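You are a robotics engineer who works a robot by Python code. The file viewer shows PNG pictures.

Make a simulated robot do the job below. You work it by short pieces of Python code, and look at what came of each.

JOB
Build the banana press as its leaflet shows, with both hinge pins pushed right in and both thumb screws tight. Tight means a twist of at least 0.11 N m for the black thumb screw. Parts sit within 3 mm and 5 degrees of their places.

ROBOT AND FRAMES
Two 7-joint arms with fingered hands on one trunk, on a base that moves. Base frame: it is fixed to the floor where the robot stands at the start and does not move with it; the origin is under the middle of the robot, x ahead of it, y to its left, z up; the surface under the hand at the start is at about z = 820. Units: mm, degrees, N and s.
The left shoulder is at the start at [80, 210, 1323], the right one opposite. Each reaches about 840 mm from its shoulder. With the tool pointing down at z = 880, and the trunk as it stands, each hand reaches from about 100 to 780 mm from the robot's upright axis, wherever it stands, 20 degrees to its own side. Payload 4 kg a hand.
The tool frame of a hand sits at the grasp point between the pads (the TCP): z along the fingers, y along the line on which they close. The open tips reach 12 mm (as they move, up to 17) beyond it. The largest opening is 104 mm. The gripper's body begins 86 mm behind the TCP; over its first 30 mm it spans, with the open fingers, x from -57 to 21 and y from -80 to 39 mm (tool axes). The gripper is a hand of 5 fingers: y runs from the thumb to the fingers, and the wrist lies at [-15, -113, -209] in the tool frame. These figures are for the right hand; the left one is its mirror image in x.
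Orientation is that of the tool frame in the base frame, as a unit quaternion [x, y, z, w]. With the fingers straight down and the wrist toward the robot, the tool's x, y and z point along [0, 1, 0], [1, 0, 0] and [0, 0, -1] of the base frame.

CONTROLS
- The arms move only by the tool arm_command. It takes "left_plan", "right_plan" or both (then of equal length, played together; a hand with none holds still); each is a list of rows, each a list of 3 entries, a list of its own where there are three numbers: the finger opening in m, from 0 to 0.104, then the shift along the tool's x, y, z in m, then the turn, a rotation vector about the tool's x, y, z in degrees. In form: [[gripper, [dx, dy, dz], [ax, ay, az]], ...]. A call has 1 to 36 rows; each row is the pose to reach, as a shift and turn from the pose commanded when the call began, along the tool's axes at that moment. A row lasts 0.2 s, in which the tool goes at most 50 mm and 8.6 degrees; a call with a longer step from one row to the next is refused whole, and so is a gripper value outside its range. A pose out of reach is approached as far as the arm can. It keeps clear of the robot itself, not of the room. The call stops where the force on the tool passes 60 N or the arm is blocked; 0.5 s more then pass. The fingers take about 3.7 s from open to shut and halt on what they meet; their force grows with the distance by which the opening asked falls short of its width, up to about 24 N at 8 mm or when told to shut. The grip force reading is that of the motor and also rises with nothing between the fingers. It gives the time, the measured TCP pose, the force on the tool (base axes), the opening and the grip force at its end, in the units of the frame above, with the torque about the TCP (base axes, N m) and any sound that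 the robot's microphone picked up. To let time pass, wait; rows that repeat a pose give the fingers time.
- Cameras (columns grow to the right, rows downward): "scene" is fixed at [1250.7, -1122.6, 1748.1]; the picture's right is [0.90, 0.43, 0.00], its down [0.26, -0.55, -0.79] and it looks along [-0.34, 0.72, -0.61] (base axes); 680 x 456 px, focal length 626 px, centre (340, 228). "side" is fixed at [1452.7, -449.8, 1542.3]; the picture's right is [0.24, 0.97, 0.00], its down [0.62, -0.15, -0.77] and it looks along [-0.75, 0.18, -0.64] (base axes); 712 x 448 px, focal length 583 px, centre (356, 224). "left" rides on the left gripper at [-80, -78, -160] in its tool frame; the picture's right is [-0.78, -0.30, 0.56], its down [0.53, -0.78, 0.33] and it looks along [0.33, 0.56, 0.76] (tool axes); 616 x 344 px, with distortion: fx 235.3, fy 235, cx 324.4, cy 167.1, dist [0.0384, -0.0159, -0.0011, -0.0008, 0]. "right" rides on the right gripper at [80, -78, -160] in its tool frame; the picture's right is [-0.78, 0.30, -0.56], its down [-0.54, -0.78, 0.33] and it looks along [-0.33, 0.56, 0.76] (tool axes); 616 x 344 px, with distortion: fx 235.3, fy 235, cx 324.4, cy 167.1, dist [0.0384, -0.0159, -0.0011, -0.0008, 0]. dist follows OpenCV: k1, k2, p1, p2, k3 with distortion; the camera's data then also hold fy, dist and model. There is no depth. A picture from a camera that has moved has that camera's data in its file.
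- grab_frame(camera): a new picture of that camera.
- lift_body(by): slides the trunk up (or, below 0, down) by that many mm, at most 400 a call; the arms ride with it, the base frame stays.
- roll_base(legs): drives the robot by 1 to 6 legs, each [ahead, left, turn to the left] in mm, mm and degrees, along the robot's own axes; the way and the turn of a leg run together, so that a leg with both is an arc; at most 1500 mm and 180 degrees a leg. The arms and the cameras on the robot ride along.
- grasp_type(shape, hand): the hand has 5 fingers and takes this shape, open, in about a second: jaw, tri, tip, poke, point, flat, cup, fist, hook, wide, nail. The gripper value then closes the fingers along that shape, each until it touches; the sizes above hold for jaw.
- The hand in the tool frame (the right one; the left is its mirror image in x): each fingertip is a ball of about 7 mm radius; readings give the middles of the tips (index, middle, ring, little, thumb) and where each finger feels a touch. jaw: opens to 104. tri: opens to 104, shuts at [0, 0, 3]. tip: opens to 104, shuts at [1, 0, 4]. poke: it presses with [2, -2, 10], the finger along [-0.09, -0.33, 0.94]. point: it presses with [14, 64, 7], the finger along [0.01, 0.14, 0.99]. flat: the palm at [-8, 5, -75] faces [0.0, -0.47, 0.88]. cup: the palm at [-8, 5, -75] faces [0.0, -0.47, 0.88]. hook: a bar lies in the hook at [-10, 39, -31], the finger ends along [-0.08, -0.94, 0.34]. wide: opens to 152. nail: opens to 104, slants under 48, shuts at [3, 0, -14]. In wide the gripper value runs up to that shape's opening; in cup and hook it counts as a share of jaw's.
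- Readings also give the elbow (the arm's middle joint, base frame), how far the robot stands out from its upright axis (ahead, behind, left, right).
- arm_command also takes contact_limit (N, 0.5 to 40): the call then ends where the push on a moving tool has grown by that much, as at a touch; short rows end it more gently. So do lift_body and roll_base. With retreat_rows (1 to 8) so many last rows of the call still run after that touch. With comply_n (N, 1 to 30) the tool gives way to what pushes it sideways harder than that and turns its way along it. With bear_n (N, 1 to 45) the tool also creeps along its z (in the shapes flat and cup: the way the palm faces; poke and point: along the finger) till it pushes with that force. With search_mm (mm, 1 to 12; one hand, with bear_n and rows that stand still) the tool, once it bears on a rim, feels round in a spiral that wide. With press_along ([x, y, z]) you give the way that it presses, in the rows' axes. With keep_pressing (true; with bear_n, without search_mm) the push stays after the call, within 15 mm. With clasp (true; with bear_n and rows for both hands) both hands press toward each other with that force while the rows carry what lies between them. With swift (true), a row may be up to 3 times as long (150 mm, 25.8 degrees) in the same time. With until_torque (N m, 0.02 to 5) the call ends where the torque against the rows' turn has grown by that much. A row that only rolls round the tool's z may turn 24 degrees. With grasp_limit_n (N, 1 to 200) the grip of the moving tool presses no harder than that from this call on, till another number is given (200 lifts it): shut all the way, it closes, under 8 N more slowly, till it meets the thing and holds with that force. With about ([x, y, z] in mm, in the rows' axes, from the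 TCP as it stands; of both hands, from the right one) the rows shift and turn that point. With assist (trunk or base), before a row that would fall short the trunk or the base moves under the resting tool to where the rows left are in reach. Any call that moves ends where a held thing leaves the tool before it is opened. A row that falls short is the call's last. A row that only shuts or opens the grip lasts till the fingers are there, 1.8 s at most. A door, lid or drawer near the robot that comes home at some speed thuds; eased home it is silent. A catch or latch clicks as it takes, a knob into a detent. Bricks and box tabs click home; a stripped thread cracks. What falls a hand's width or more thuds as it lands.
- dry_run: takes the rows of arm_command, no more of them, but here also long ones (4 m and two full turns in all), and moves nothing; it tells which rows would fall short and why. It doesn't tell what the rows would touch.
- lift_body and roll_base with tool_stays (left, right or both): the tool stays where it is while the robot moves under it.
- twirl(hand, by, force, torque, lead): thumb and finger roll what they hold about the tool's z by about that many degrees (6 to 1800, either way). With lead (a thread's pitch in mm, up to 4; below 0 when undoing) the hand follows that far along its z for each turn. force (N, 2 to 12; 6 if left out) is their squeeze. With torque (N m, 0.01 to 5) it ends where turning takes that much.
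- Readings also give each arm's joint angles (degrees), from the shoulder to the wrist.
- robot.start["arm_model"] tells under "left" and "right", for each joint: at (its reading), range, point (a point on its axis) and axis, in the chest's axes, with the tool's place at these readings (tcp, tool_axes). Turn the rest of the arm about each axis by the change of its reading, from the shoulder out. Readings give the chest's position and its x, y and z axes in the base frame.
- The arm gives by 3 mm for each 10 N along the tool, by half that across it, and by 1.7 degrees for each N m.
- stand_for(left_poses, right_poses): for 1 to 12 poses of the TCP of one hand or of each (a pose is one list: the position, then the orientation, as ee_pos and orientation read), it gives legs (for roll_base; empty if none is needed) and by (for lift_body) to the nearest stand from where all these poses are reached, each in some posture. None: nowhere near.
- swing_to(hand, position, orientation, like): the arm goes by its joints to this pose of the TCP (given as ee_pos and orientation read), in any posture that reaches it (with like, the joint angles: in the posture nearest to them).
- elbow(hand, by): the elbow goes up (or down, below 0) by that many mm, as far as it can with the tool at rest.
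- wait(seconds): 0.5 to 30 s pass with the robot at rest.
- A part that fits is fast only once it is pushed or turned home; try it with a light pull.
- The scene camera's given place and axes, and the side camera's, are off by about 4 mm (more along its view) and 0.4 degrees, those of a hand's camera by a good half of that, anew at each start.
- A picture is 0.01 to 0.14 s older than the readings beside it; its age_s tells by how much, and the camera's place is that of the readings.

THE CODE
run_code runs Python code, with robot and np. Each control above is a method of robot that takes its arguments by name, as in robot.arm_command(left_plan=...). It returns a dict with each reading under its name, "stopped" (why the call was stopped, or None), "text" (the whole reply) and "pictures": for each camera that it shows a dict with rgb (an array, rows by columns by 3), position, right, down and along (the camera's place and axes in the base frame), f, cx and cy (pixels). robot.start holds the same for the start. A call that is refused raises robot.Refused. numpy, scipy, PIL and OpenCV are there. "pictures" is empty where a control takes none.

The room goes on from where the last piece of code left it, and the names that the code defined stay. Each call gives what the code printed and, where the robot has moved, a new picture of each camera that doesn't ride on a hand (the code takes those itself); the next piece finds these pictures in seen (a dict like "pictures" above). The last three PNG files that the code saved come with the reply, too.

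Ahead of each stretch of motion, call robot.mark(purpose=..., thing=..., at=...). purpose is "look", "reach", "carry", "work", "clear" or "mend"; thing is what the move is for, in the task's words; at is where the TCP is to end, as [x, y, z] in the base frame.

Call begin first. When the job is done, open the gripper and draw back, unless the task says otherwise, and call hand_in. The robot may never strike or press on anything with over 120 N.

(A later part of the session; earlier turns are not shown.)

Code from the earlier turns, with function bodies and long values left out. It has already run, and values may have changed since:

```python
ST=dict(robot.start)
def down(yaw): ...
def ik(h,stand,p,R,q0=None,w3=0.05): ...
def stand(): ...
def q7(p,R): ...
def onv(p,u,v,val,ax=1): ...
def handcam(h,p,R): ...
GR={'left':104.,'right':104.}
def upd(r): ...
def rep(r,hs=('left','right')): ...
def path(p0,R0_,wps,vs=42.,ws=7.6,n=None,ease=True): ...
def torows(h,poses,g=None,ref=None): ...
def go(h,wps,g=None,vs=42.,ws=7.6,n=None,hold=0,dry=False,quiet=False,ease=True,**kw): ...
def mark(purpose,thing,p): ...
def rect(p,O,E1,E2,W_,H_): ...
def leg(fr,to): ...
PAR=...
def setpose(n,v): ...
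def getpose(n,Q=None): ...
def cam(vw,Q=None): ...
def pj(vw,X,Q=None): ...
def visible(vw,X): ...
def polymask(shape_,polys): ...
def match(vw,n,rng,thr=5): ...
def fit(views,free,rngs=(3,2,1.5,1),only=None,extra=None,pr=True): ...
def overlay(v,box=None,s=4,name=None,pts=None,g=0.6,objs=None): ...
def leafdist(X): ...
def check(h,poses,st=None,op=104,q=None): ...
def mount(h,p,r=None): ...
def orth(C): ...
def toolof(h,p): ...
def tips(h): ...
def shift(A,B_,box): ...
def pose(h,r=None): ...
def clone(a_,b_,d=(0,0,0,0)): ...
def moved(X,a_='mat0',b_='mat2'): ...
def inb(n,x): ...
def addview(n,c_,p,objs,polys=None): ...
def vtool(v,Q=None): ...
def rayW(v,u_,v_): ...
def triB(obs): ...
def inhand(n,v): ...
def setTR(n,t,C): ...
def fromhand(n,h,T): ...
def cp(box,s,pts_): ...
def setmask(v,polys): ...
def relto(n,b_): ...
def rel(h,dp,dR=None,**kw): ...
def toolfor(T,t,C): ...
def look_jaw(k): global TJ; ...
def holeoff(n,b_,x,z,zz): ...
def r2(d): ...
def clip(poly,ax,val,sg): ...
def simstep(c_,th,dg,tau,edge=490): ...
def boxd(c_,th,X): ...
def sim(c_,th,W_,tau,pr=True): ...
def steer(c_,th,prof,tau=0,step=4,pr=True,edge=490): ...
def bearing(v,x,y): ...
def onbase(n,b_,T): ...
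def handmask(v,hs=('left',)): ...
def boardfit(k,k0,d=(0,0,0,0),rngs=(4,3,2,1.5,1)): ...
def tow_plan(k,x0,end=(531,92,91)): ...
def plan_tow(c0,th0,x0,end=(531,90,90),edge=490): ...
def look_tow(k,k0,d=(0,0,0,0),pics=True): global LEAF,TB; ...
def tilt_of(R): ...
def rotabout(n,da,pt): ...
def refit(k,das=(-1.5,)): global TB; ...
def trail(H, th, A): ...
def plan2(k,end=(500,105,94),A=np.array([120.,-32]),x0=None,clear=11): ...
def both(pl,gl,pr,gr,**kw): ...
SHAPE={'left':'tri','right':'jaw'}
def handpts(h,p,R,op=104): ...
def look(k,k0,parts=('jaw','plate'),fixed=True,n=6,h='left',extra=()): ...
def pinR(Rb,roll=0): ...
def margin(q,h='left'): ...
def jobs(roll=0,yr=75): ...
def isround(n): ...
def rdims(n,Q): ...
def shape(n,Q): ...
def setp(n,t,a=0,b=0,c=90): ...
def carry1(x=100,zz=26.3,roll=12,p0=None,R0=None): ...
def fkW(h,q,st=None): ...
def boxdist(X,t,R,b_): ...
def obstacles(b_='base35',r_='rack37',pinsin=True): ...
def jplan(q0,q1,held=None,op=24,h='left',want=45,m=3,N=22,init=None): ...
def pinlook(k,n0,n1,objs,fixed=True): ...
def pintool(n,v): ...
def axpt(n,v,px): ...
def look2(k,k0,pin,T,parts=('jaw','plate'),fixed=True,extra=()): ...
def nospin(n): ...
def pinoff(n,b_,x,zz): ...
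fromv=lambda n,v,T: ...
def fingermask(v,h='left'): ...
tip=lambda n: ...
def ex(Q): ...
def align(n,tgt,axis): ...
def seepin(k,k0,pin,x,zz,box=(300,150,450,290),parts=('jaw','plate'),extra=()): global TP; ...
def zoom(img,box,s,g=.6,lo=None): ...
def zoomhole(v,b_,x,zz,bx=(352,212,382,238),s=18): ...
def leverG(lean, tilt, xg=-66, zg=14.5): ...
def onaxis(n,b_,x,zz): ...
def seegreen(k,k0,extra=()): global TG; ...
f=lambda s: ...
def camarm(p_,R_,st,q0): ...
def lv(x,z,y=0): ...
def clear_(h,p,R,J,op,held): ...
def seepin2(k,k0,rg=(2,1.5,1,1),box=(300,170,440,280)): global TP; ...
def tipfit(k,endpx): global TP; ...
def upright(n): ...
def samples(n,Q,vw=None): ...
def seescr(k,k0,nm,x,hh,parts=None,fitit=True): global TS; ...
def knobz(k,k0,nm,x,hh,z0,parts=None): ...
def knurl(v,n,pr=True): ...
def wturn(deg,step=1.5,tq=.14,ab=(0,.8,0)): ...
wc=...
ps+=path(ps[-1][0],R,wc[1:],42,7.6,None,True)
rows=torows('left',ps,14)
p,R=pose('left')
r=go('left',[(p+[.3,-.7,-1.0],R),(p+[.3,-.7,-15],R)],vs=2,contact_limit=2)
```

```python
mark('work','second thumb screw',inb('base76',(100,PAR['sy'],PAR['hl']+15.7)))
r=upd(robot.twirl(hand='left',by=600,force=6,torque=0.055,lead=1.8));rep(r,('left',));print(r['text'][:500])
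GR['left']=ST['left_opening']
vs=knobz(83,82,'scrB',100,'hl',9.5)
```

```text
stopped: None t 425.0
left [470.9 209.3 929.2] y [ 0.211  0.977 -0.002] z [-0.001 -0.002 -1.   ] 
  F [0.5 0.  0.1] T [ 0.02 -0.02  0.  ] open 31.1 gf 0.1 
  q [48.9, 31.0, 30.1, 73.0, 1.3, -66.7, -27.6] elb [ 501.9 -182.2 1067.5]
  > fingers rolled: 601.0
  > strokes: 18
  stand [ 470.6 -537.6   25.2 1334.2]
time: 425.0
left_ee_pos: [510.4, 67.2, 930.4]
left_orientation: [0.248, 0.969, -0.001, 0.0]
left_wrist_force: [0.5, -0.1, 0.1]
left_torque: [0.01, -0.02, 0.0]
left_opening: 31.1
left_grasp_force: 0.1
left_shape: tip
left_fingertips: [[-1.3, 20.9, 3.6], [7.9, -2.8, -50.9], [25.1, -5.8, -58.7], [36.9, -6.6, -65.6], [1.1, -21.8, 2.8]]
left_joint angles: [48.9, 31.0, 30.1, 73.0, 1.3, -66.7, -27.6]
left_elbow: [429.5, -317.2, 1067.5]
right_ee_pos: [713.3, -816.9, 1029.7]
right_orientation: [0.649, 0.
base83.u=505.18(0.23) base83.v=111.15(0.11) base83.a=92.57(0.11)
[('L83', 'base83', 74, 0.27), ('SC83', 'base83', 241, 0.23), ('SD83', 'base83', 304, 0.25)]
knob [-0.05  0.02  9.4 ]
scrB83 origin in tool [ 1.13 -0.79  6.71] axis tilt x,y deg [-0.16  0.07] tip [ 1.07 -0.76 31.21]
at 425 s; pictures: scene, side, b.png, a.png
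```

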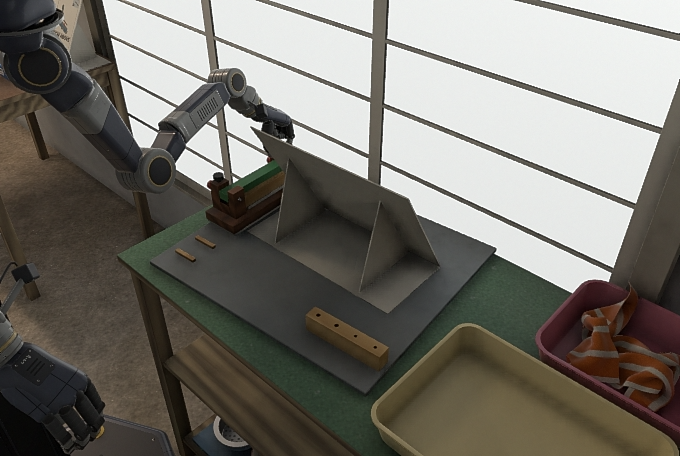

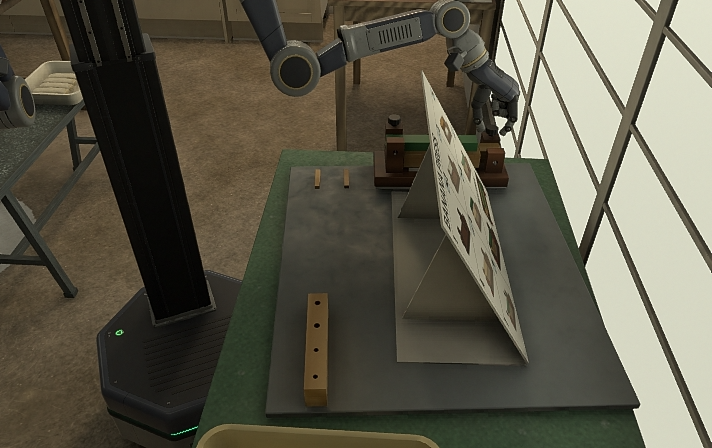

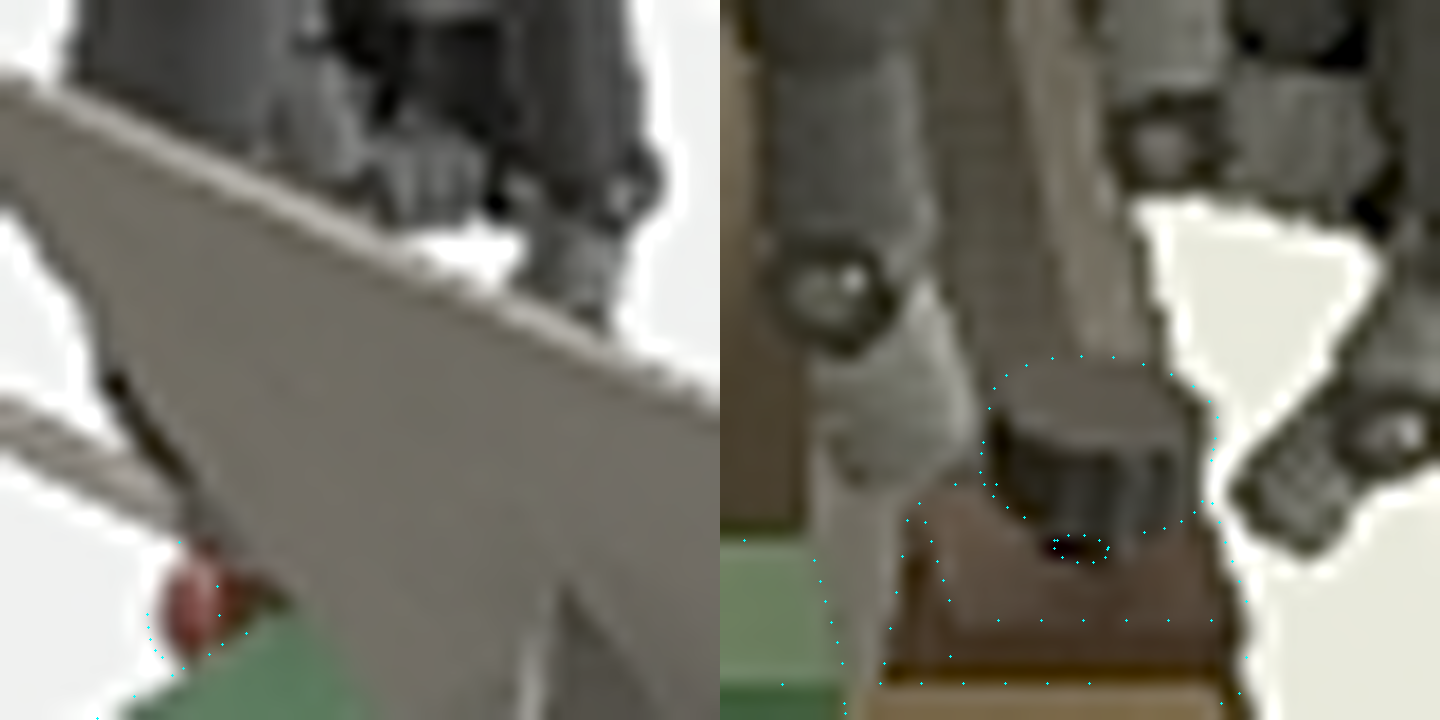

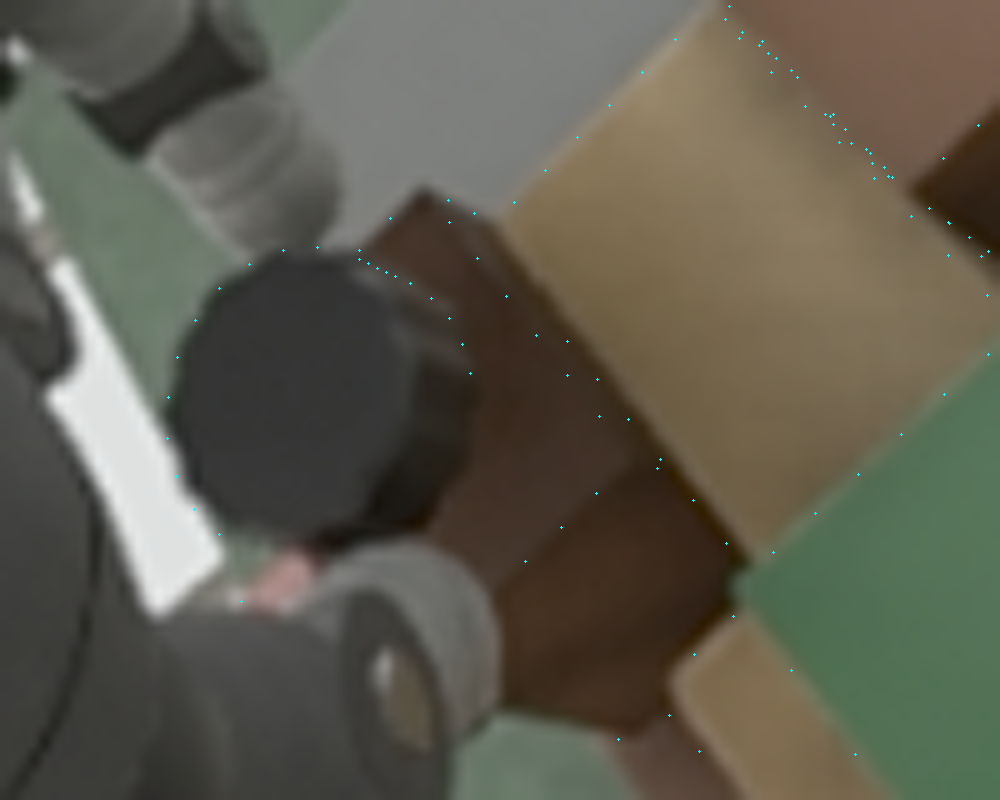

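```python
r=upd(robot.twirl(hand='left',by=300,force=6,torque=0.05,lead=1.0));rep(r,('left',))
GR['left']=ST['left_opening']
vs=knobz(84,83,'scrB',100,'hl',8.3);knurl('L84','scrB84')
```

```text
stopped: None t 446.1
left [470.9 209.3 928.4] y [ 0.211  0.977 -0.002] z [-0.001 -0.002 -1.   ] 
  F [-0.4 -0.2  0.9] T [ 0.01 -0.01  0.  ] open 30.7 gf 0.1 
  q [48.9, 30.9, 30.1, 72.9, 1.3, -66.5, -27.6] elb [ 501.9 -182.2 1067.5]
  > left_mean force: [-0.12, 0.15, -0.1]
  > right_mean force: [-0.16, 0.07, -0.08]
  > fingers rolled: 297.0
  > strokes: 9
  stand [ 470.6 -537.6   25.2 1334.2]
base84.u=505.12(0.24) base84.v=111.16(0.11) base84.a=92.62(0.10)
[('L84', 'base84', 74, 0.28), ('SC84', 'base84', 238, 0.23), ('SD84', 'base84', 301, 0.23)]
knob [-0.04  0.    8.63]
scrB84 origin in tool [ 1.32 -0.38  7.05] axis tilt x,y deg [-0.16  0.05] tip [ 1.25 -0.35 31.55]
L84 [(8, 0.28, 15.0), (9, 0.25, 30.7), (10, 0.25, 0.9), (12, 0.04, 28.3), (14, 0.35, 20.5), (16, 0.16, 9.0)]
at 446 s; pictures: scene, side, b.png, a.png
```

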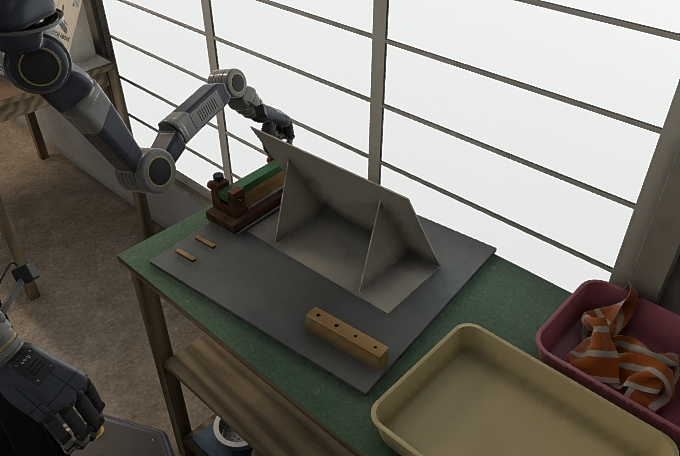

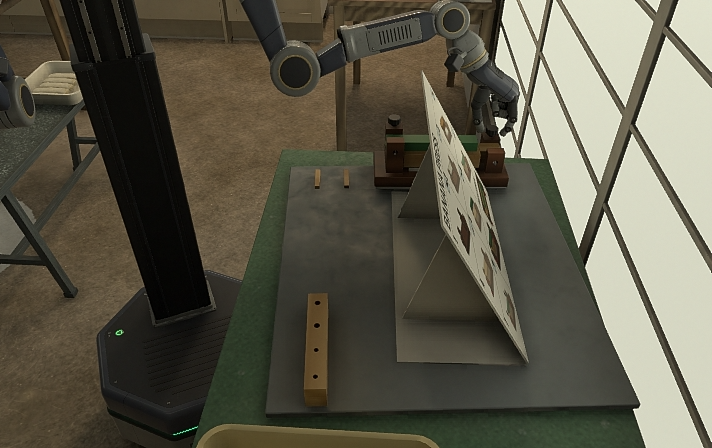

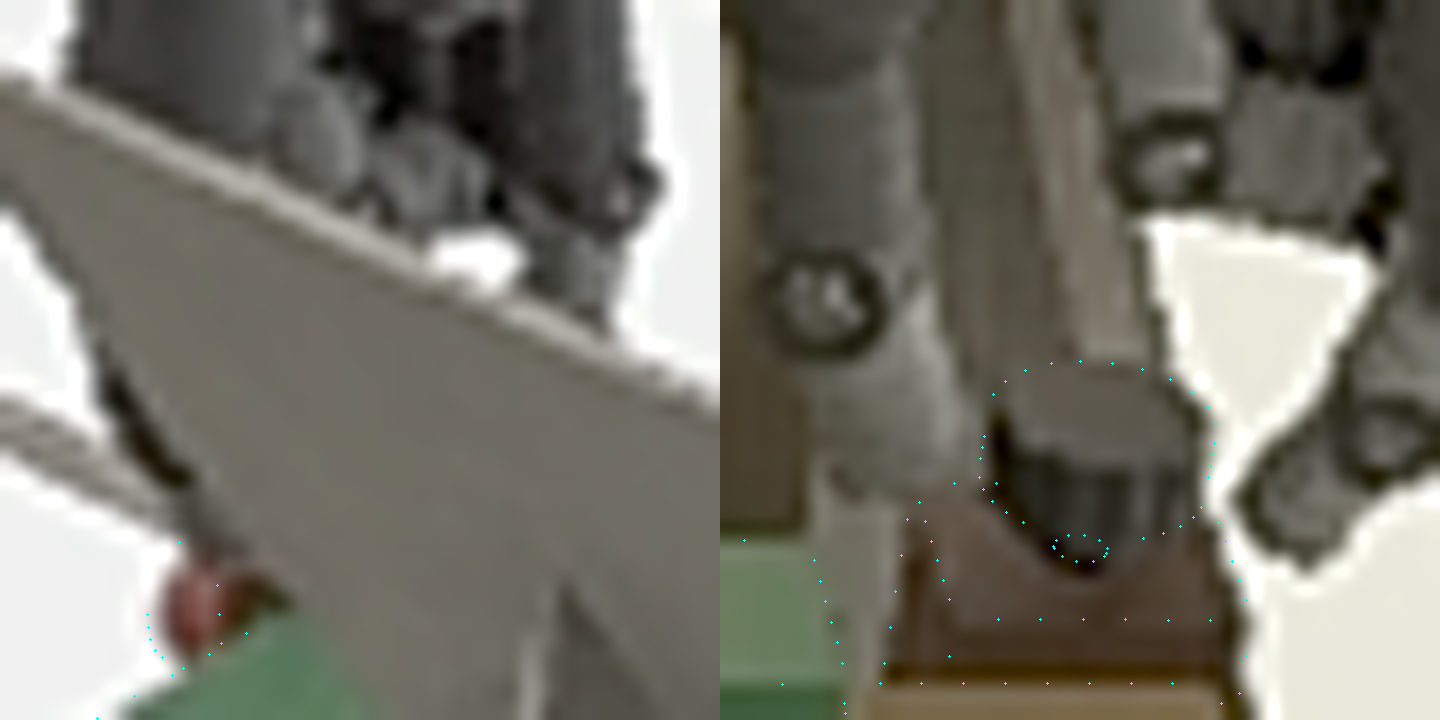

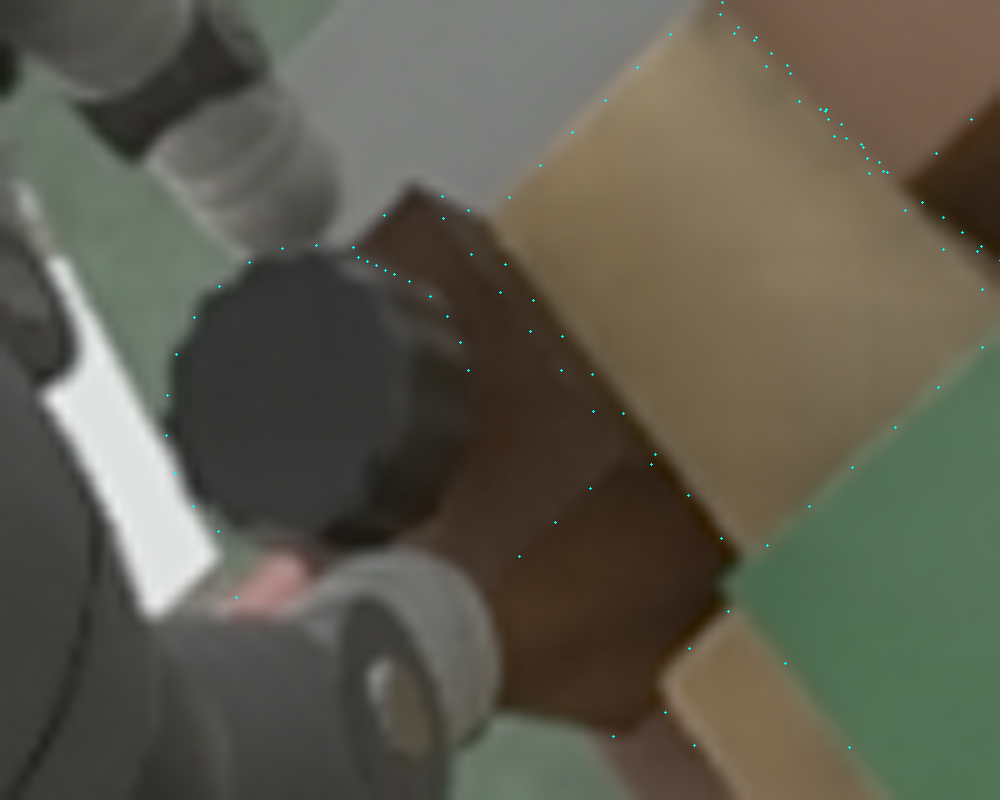

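```python
p,R=pose('left');SHAPE['left']='tri'
q=ST['left_joint angles']
for y in (95,78,60,45,30,15):
    q,e,J=ik('left',stand(),p,down(y),q);print(y,q,e,np.round(clear_('left',p,down(y),J,104 if y==78 else 24,None)))
r=upd(robot.grasp_type(shape='tri',hand='left'));rep(r,('left',));print(ST['left_fingertips'])
d=[.0012,-.0013,0]
r=upd(robot.arm_command(left_plan=[[.07,d,[0,0,0]],[.036,d,[0,0,0]]],grasp_limit_n=22));GR['left']=36;rep(r,('left',));print(ST['left_fingertips'])
vs=knobz(85,84,'scrB',100,'hl',8.3)
```

```text
95 [ 45.  29.  27.  75. -12. -64.  -2.] 0.0 [ 49.  96.  77.  53. -18. 366.  93. 145.  83.]
78 [ 53.  30.  23.  73.   3. -66. -24.] 0.0 [ 36.  96.  77.  54.  -9. 381. 105. 122.  81.]
60 [ 60.  33.  19.  67.  15. -72. -46.] 0.0 [ 48.  96.  77.  53. -14. 397. 130. 141.  71.]
45 [ 66.  37.  16.  60.  22. -78. -61.] 0.0 [ 72.  96.  77.  53. -17. 414. 156. 145.  57.]
30 [ 70.  43.  12.  51.  27. -83. -76.] 0.0 [ 81.  96.  77.  53. -19. 433. 173. 150.  41.]
15 [ 72.  50.   9.  39.  30. -88. -90.] 0.0 [ 78.  96.  77.  53. -19. 456. 166. 160.  30.]
stopped: None t 447.0
left [471.  209.3 928.5] y [ 0.211  0.977 -0.002] z [-0.001 -0.002 -1.   ] 
  F [-0.4 -0.8  0.4] T [-0.03  0.02  0.  ] open 99.4 gf 0.1 
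  q [48.9, 30.9, 30.1, 72.9, 1.3, -66.5, -27.6] elb [ 501.9 -182.2 1067.5]
  stand [ 470.6 -537.6   25.2 1334.2]
[[-7.6, 54.7, 5.0], [9.9, 54.4, 4.5], [25.7, -7.0, -55.4], [35.9, -8.0, -61.9], [0.2, -57.9, 1.7]]
stopped: None t 448.7
left [469.8 209.7 928. ] y [ 0.211  0.978 -0.001] z [-0.    -0.001 -1.   ] 
  F [-0.7 -0.   0.5] T [ 0.03 -0.01  0.01] open 32.4 gf 0.0 
  q [49.0, 30.8, 30.2, 73.0, 1.5, -66.6, -27.8] elb [ 503.2 -182.3 1066.3]
  > left joints allow a turn about the tool's z of: [90.0, -120.0]
  stand [ 470.6 -537.6   25.2 1334.2]
[[-8.7, 23.1, 3.8], [9.8, 21.2, 4.0], [25.2, -7.3, -56.0], [36.8, -8.0, -62.6], [0.6, -22.5, 2.9]]
base85.u=505.07(0.24) base85.v=111.19(0.11) base85.a=92.62(0.11)
[('L85', 'base85', 71, 0.27), ('SC85', 'base85', 238, 0.23), ('SD85', 'base85', 300, 0.24)]
knob [-0.01 -0.04  8.87]
scrB85 origin in tool [-0.31  0.43  6.43] axis tilt x,y deg [-0.06  0.03] tip [-0.34  0.45 30.93]
at 449 s; pictures: scene, side, b.png, a.png
```

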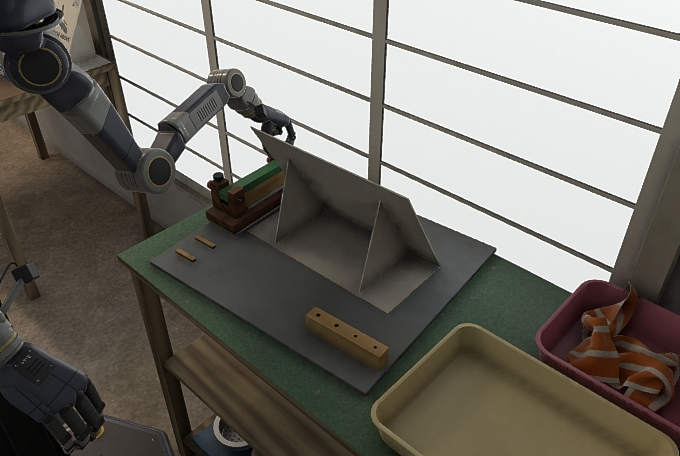

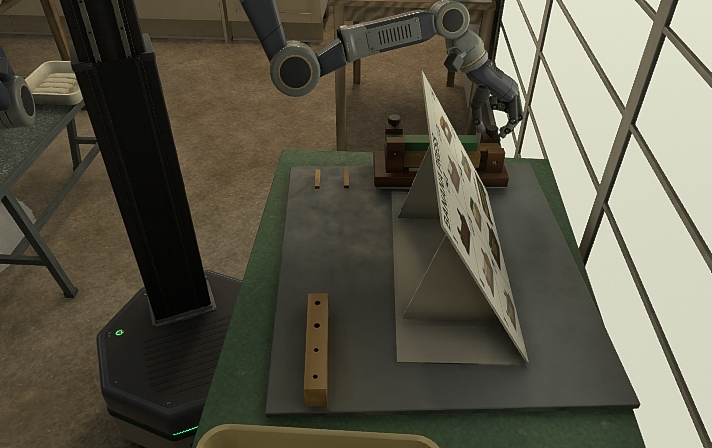

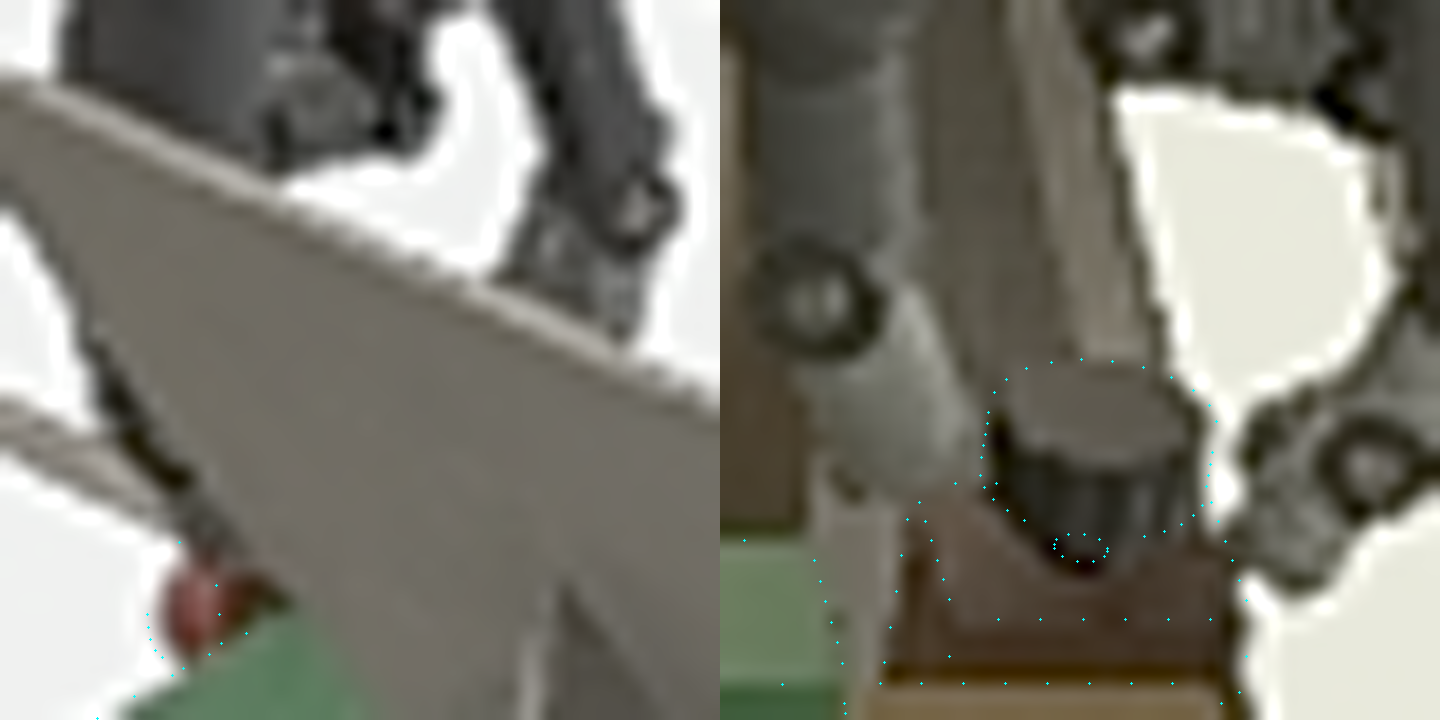

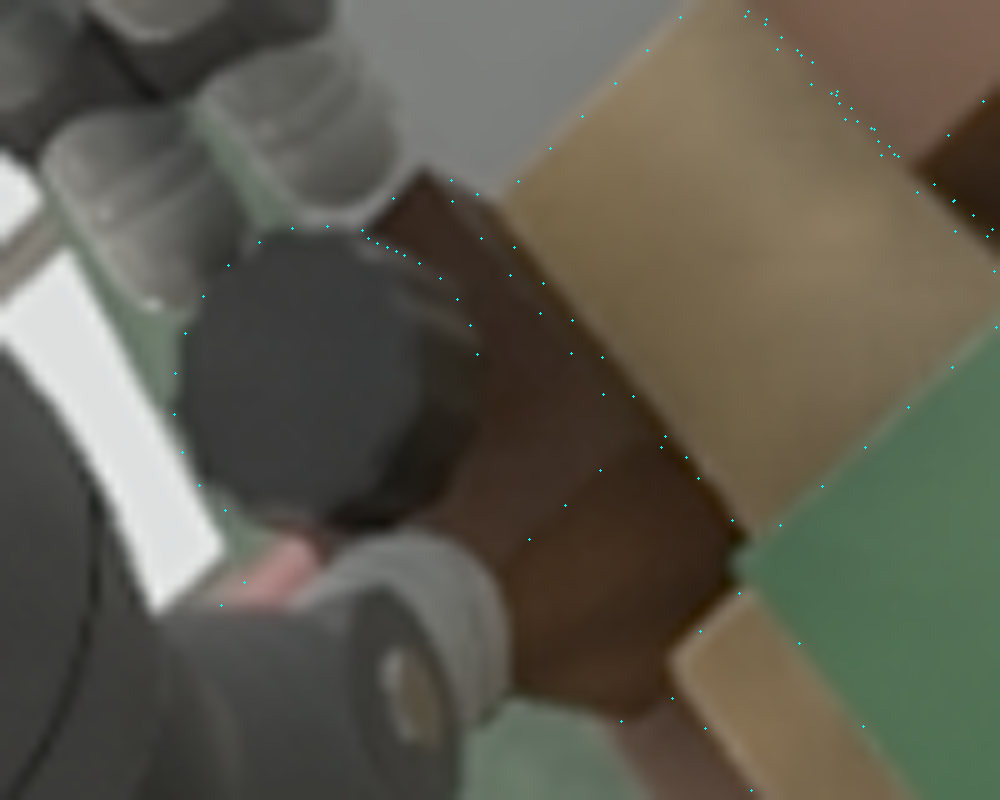

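```python
r=upd(robot.arm_command(left_plan=[[.010,[0,0,0],[0,0,0]]]*2,grasp_limit_n=22));GR['left']=10;rep(r,('left',));print(ST['left_fingertips'])
r=wturn(54)
vs=knobz(86,85,'scrB',100,'hl',8.3)
```

```text
stopped: None t 450.0
left [470.  208.3 927.1] y [ 0.211  0.977 -0.003] z [-0.002 -0.003 -1.   ] 
  F [ 0.  -2.9  0. ] T [-0.05  0.    0.  ] open 18.3 gf 21.7 
  q [49.0, 30.7, 30.2, 73.0, 1.5, -66.6, -27.8] elb [ 507.  -181.3 1067.5]
  > left_mean force: [-0.29, -0.71, 0.29]
  > left_touch: [[-7.3, 12.0, 4.4], [7.4, 11.0, 3.6], -, -, [0.6, -9.8, 2.7]]
  > right_mean force: [0.04, 0.16, -0.16]
  > left joints allow a turn about the tool's z of: [90.0, -120.0]
  stand [ 470.6 -537.6   25.2 1334.2]
[[-9.8, 15.5, 4.4], [10.0, 14.9, 3.2], [23.8, -7.5, -62.1], [36.2, -6.8, -66.3], [-0.2, -15.7, 1.6]]
stopped: None t 457.6
left [468.6 209.1 927.9] y [0.913 0.408 0.005] z [ 0.005  0.001 -1.   ] 
  F [ 0.9 -2.8  0.5] T [-0.   -0.03  0.  ] open 17.6 gf 22.5 
  q [66.8, 46.7, 22.9, 46.1, 20.7, -87.0, -85.3] elb [ 458.6 -106.7 1116.2]
  > left_touch: [[-5.4, 12.7, 3.7], [6.4, 12.3, 3.5], -, -, [0.2, -10.9, 2.8]]
  > left joints allow a turn about the tool's z of: [30.0, -180.0]
  stand [ 470.6 -537.6   25.2 1334.2]
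turned [-0.5 -0.2 53.7] [-1.4  0.8  0.8] [[-9.8, 15.5, 4.4], [8.8, 14.6, 3.4], [25.2, -4.3, -64.7], [36.4, -5.9, -70.3], [-0.2, -15.7, 1.6]]
base86.u=505.27(0.25) base86.v=111.25(0.11) base86.a=92.43(0.11)
[('L86', 'base86', 83, 0.16), ('SC86', 'base86', 237, 0.22), ('SD86', 'base86', 292, 0.25)]
knob [ 0.06 -0.06  8.19]
scrB86 origin in tool [0.29 2.15 6.69] axis tilt x,y deg [ 0.03 -0.21] tip [ 0.3   2.06 31.19]
at 458 s; pictures: scene, side, b.png, a.png
```

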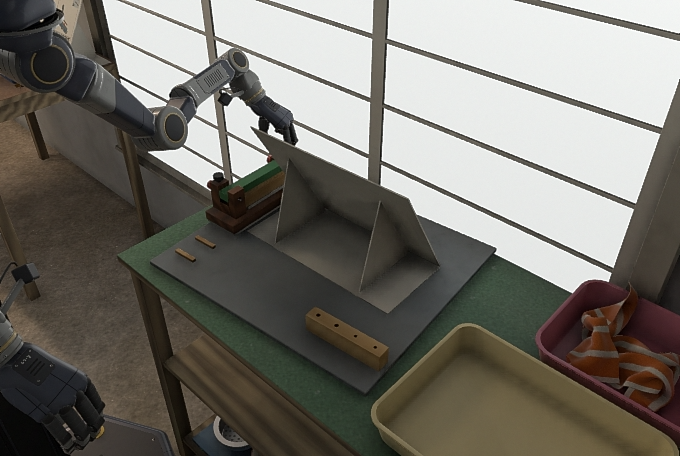

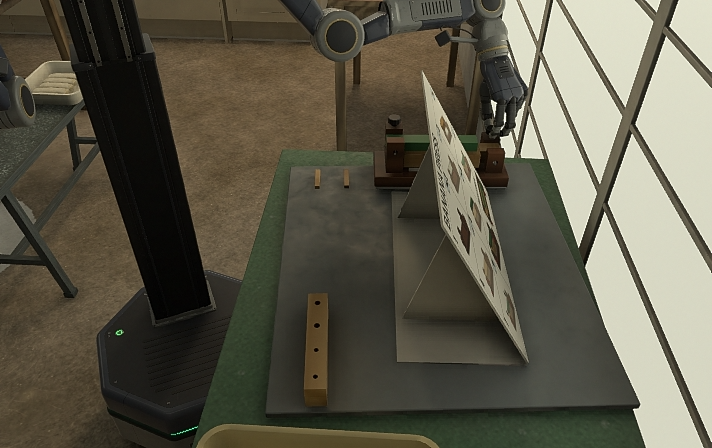

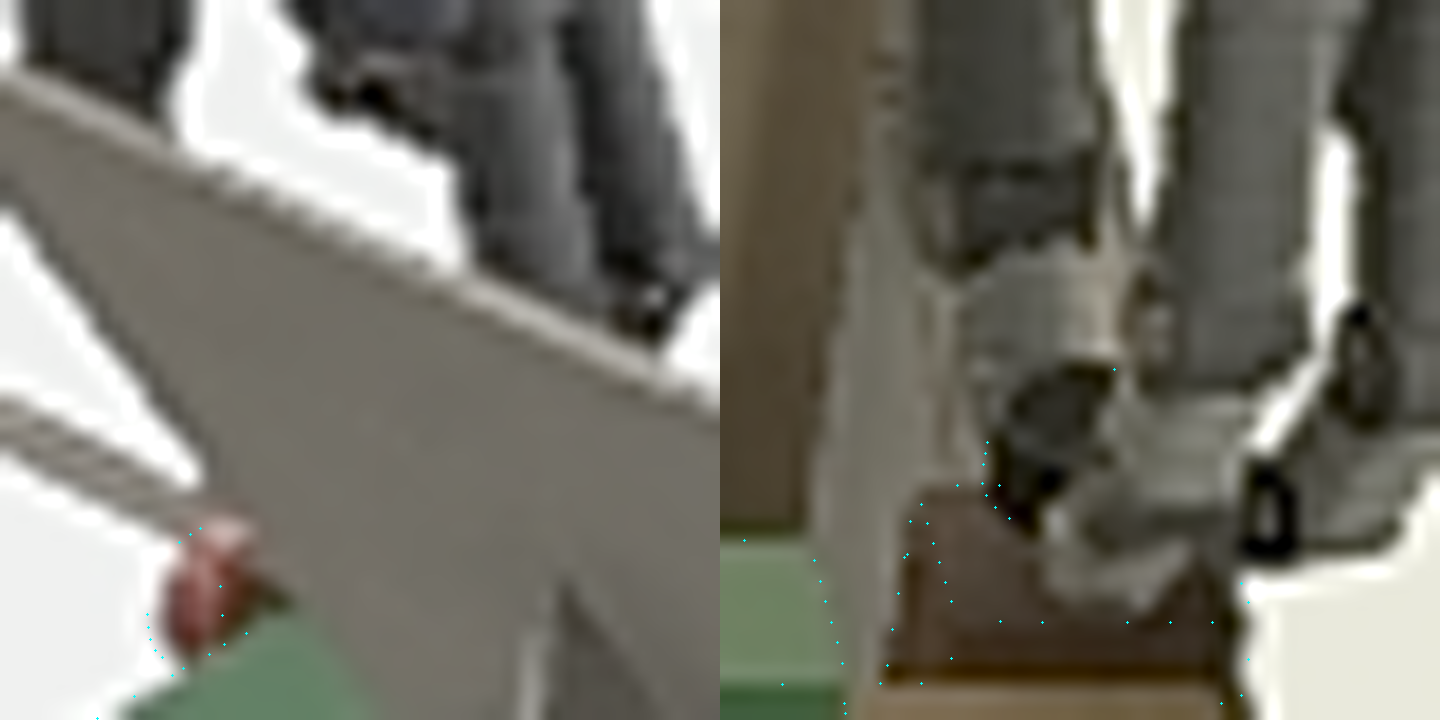

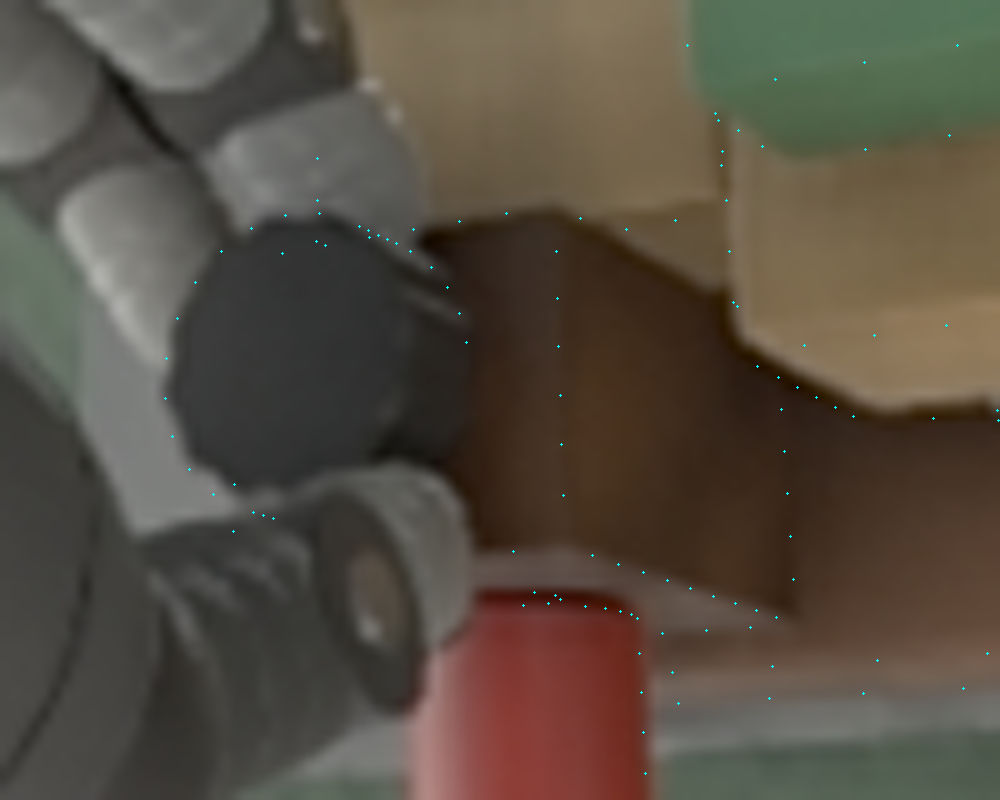

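```python
p,R=pose('left');q=ST['left_joint angles']
for y in (40,60,75,82,90,97,104):
    q,e,J=ik('left',stand(),p,down(y),q);print(y,q,e,np.round(clear_('left',p,down(y),J,36,None)))
def wback(deg,ab=(0.2,1.3,0),g=36):
    n=int(np.ceil(deg/14));rows=[[g/1000,[0,0,0],[0,0,0]]]+[[g/1000,[0,0,0],[0,0,-deg*(i+1)/n]] for i in range(n)]
    r=upd(robot.arm_command(left_plan=rows,about=list(ab)));GR['left']=g;rep(r,('left',));return r
r=wback(76)
vs=knobz(87,86,'scrB',100,'hl',8.2);print(ST['left_fingertips'])
```

```text
40 [ 64.  40.  22.  57.  20. -81. -69.] 0.0 [ 83.  96.  77.  53. -15. 409. 167. 148.  48.]
60 [ 59.  33.  21.  67.  15. -72. -47.] 0.0 [ 50.  96.  77.  53.  -8. 395. 132. 141.  70.]
75 [ 56.  30.  19.  72.   7. -67. -27.] 0.0 [ 37.  96.  77.  53. -14. 389. 110. 142.  81.]
82 [ 56.  28.  17.  73.   2. -65. -17.] 0.0 [ 38.  96.  77.  53. -17. 388. 102. 142.  82.]
90 [ 55.  28.  15.  74.  -4. -64.  -5.] 0.0 [ 43.  96.  77.  53. -18. 388.  96. 142.  82.]
97 [ 54.  27.  13.  74.  -9. -64.   5.] 0.0 [ 51.  96.  77.  53. -18. 387.  94. 142.  82.]
104 [ 53.  28.  12.  74. -15. -65.  15.] 0.0 [ 47.  96.  77.  53. -18. 386.  94. 143.  82.]
stopped: None t 460.4
left [469.9 209.3 929.7] y [-0.178  0.984  0.004] z [-0.     0.004 -1.   ] 
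  F [-0.4 -1.   0.6] T [0.   0.   0.03] open 36.3 gf 0.1 
  q [42.0, 29.3, 30.7, 75.1, -16.5, -63.4, 3.0] elb [ 516.8 -193.1 1064.7]
  > left joints allow a turn about the tool's z of: [110.0, -100.0]
  stand [ 470.6 -537.6   25.2 1334.2]
base87.u=505.15(0.24) base87.v=111.21(0.11) base87.a=92.54(0.11)
[('L87', 'base87', 91, 0.25), ('SC87', 'base87', 238, 0.23), ('SD87', 'base87', 302, 0.24)]
knob [-0.01  0.02  8.54]
scrB87 origin in tool [-0.12  0.56  7.84] axis tilt x,y deg [-0.06 -0.17] tip [-0.14  0.49 32.34]
[[-9.4, 25.3, 3.8], [8.7, 24.9, 4.3], [25.0, -6.8, -55.6], [35.3, -7.9, -61.2], [-0.2, -25.9, 2.9]]
at 460 s; pictures: scene, side, b.png, a.png
```

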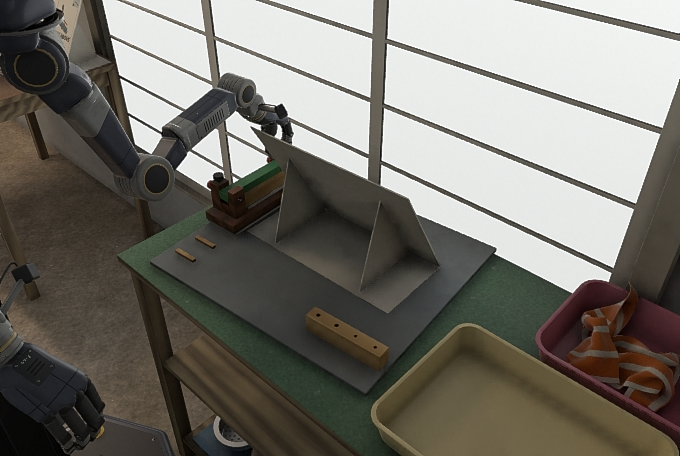

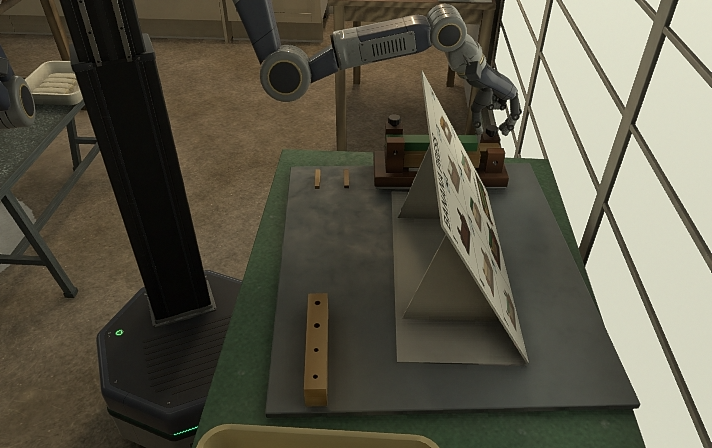

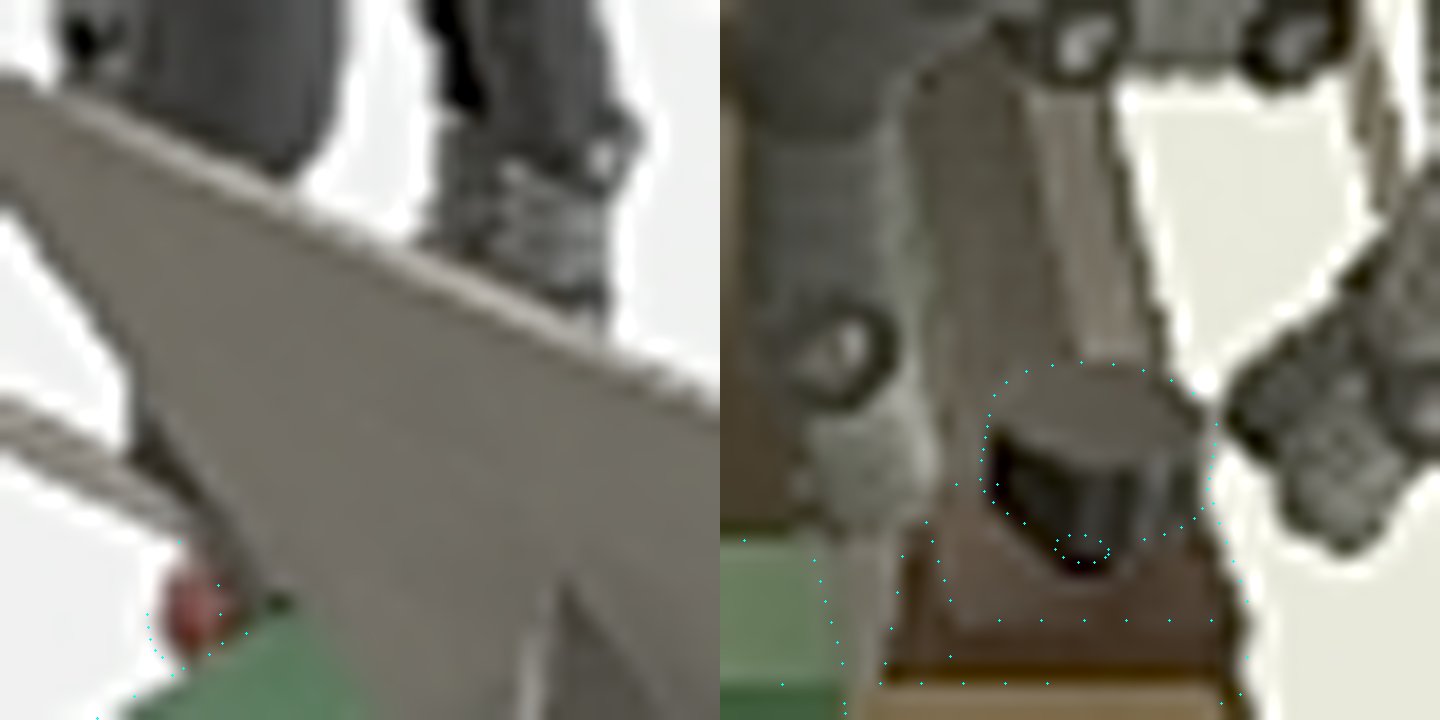

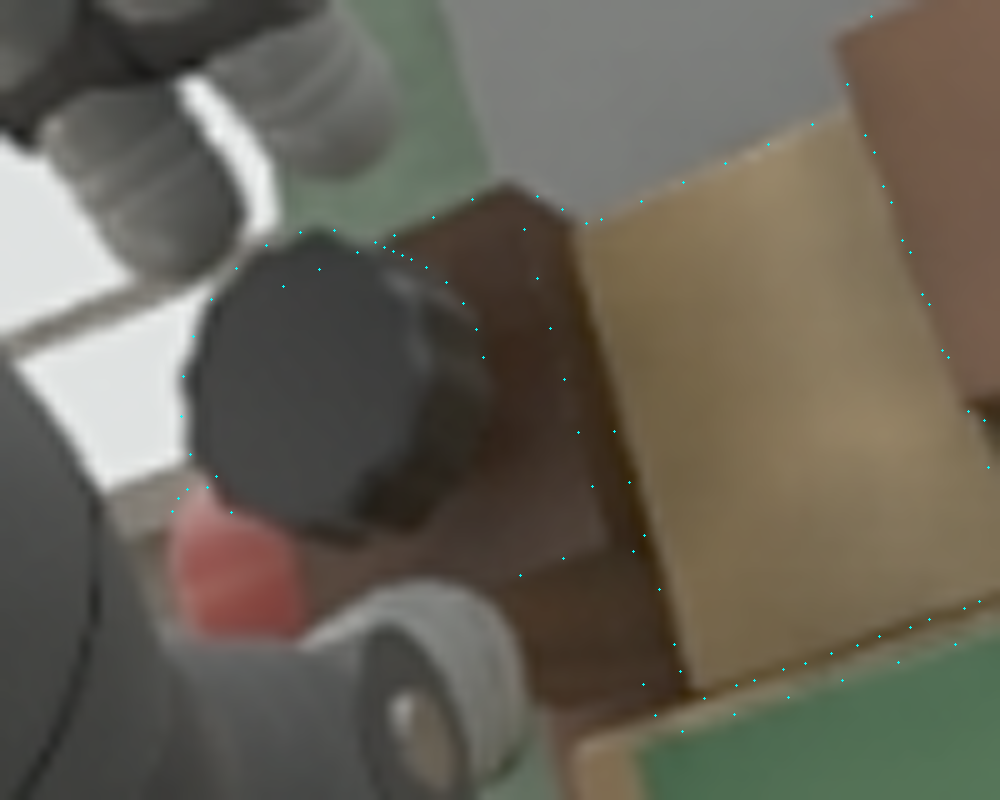

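```python
r=upd(robot.arm_command(left_plan=[[.010,[0,0,0],[0,0,0]]]*2,grasp_limit_n=22));GR['left']=10;rep(r,('left',));print(ST['left_fingertips'])
r=wturn(72,step=2,ab=(0,1.3,0))
vs=knobz(88,87,'scrB',100,'hl',8.0)
```

```text
stopped: None t 461.9
left [471.2 209.9 928.1] y [-0.174  0.985  0.003] z [-0.     0.003 -1.   ] 
  F [1.6 0.6 0. ] T [ 0.03 -0.   -0.02] open 14.2 gf 14.7 
  q [42.0, 29.4, 30.6, 75.1, -16.4, -63.4, 2.9] elb [ 516.8 -193.1 1064.7]
  > left_mean force: [0.75, 0.18, 0.19]
  > left_touch: [[-5.9, 11.2, 4.5], [7.3, 10.3, 4.0], -, -, [-1.1, -12.0, 3.3]]
  > right_mean force: [0.06, 0.08, -0.05]
  > left joints allow a turn about the tool's z of: [110.0, -100.0]
  stand [ 470.6 -537.6   25.2 1334.2]
[[-8.9, 13.1, 5.5], [9.2, 14.1, 2.5], [24.4, -8.2, -62.5], [36.4, -7.7, -68.2], [-0.5, -16.2, 3.0]]
stopped: stopped in row 18 (left hand): the torque grew by the amount asked; the commanded pose is now the measured one t 467.8
left [469.8 209.8 928. ] y [0.389 0.921 0.003] z [ 0.001  0.004 -1.   ] 
  F [-0.2  1.6 -0.5] T [ 0.04 -0.01  0.16] open 15.4 gf 15.7 
  q [53.6, 32.2, 28.0, 70.4, 8.9, -70.0, -40.7] elb [ 494.  -171.6 1070.2]
  > left_touch: [[-6.7, 10.7, 5.0], [5.7, 10.8, 3.7], -, -, [-0.8, -9.7, 2.4]]
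  > left joints allow a turn about the tool's z of: [80.0, -130.0]
  > stopped in row 18 (left hand): the torque grew by the amount asked; the commanded pose is now the measured one
  stand [ 470.6 -537.6   25.2 1334.2]
turned [-0.  -0.1 32.9] [-1.4 -0.2 -0.1] [[-9.9, 14.3, 5.3], [8.9, 14.4, 4.0], [25.2, -3.9, -65.5], [37.1, -4.9, -70.1], [-0.9, -15.5, 2.6]]
base88.u=504.96(0.23) base88.v=111.19(0.12) base88.a=92.65(0.10)
[('L88', 'base88', 88, 0.25), ('SC88', 'base88', 239, 0.23), ('SD88', 'base88', 292, 0.24)]
knob [ 0.04 -0.34  8.01]
scrB88 origin in tool [-0.17  0.16  7.24] axis tilt x,y deg [-0.05 -0.2 ] tip [-0.19  0.08 31.74]
at 468 s; pictures: scene, side, b.png, a.png
```

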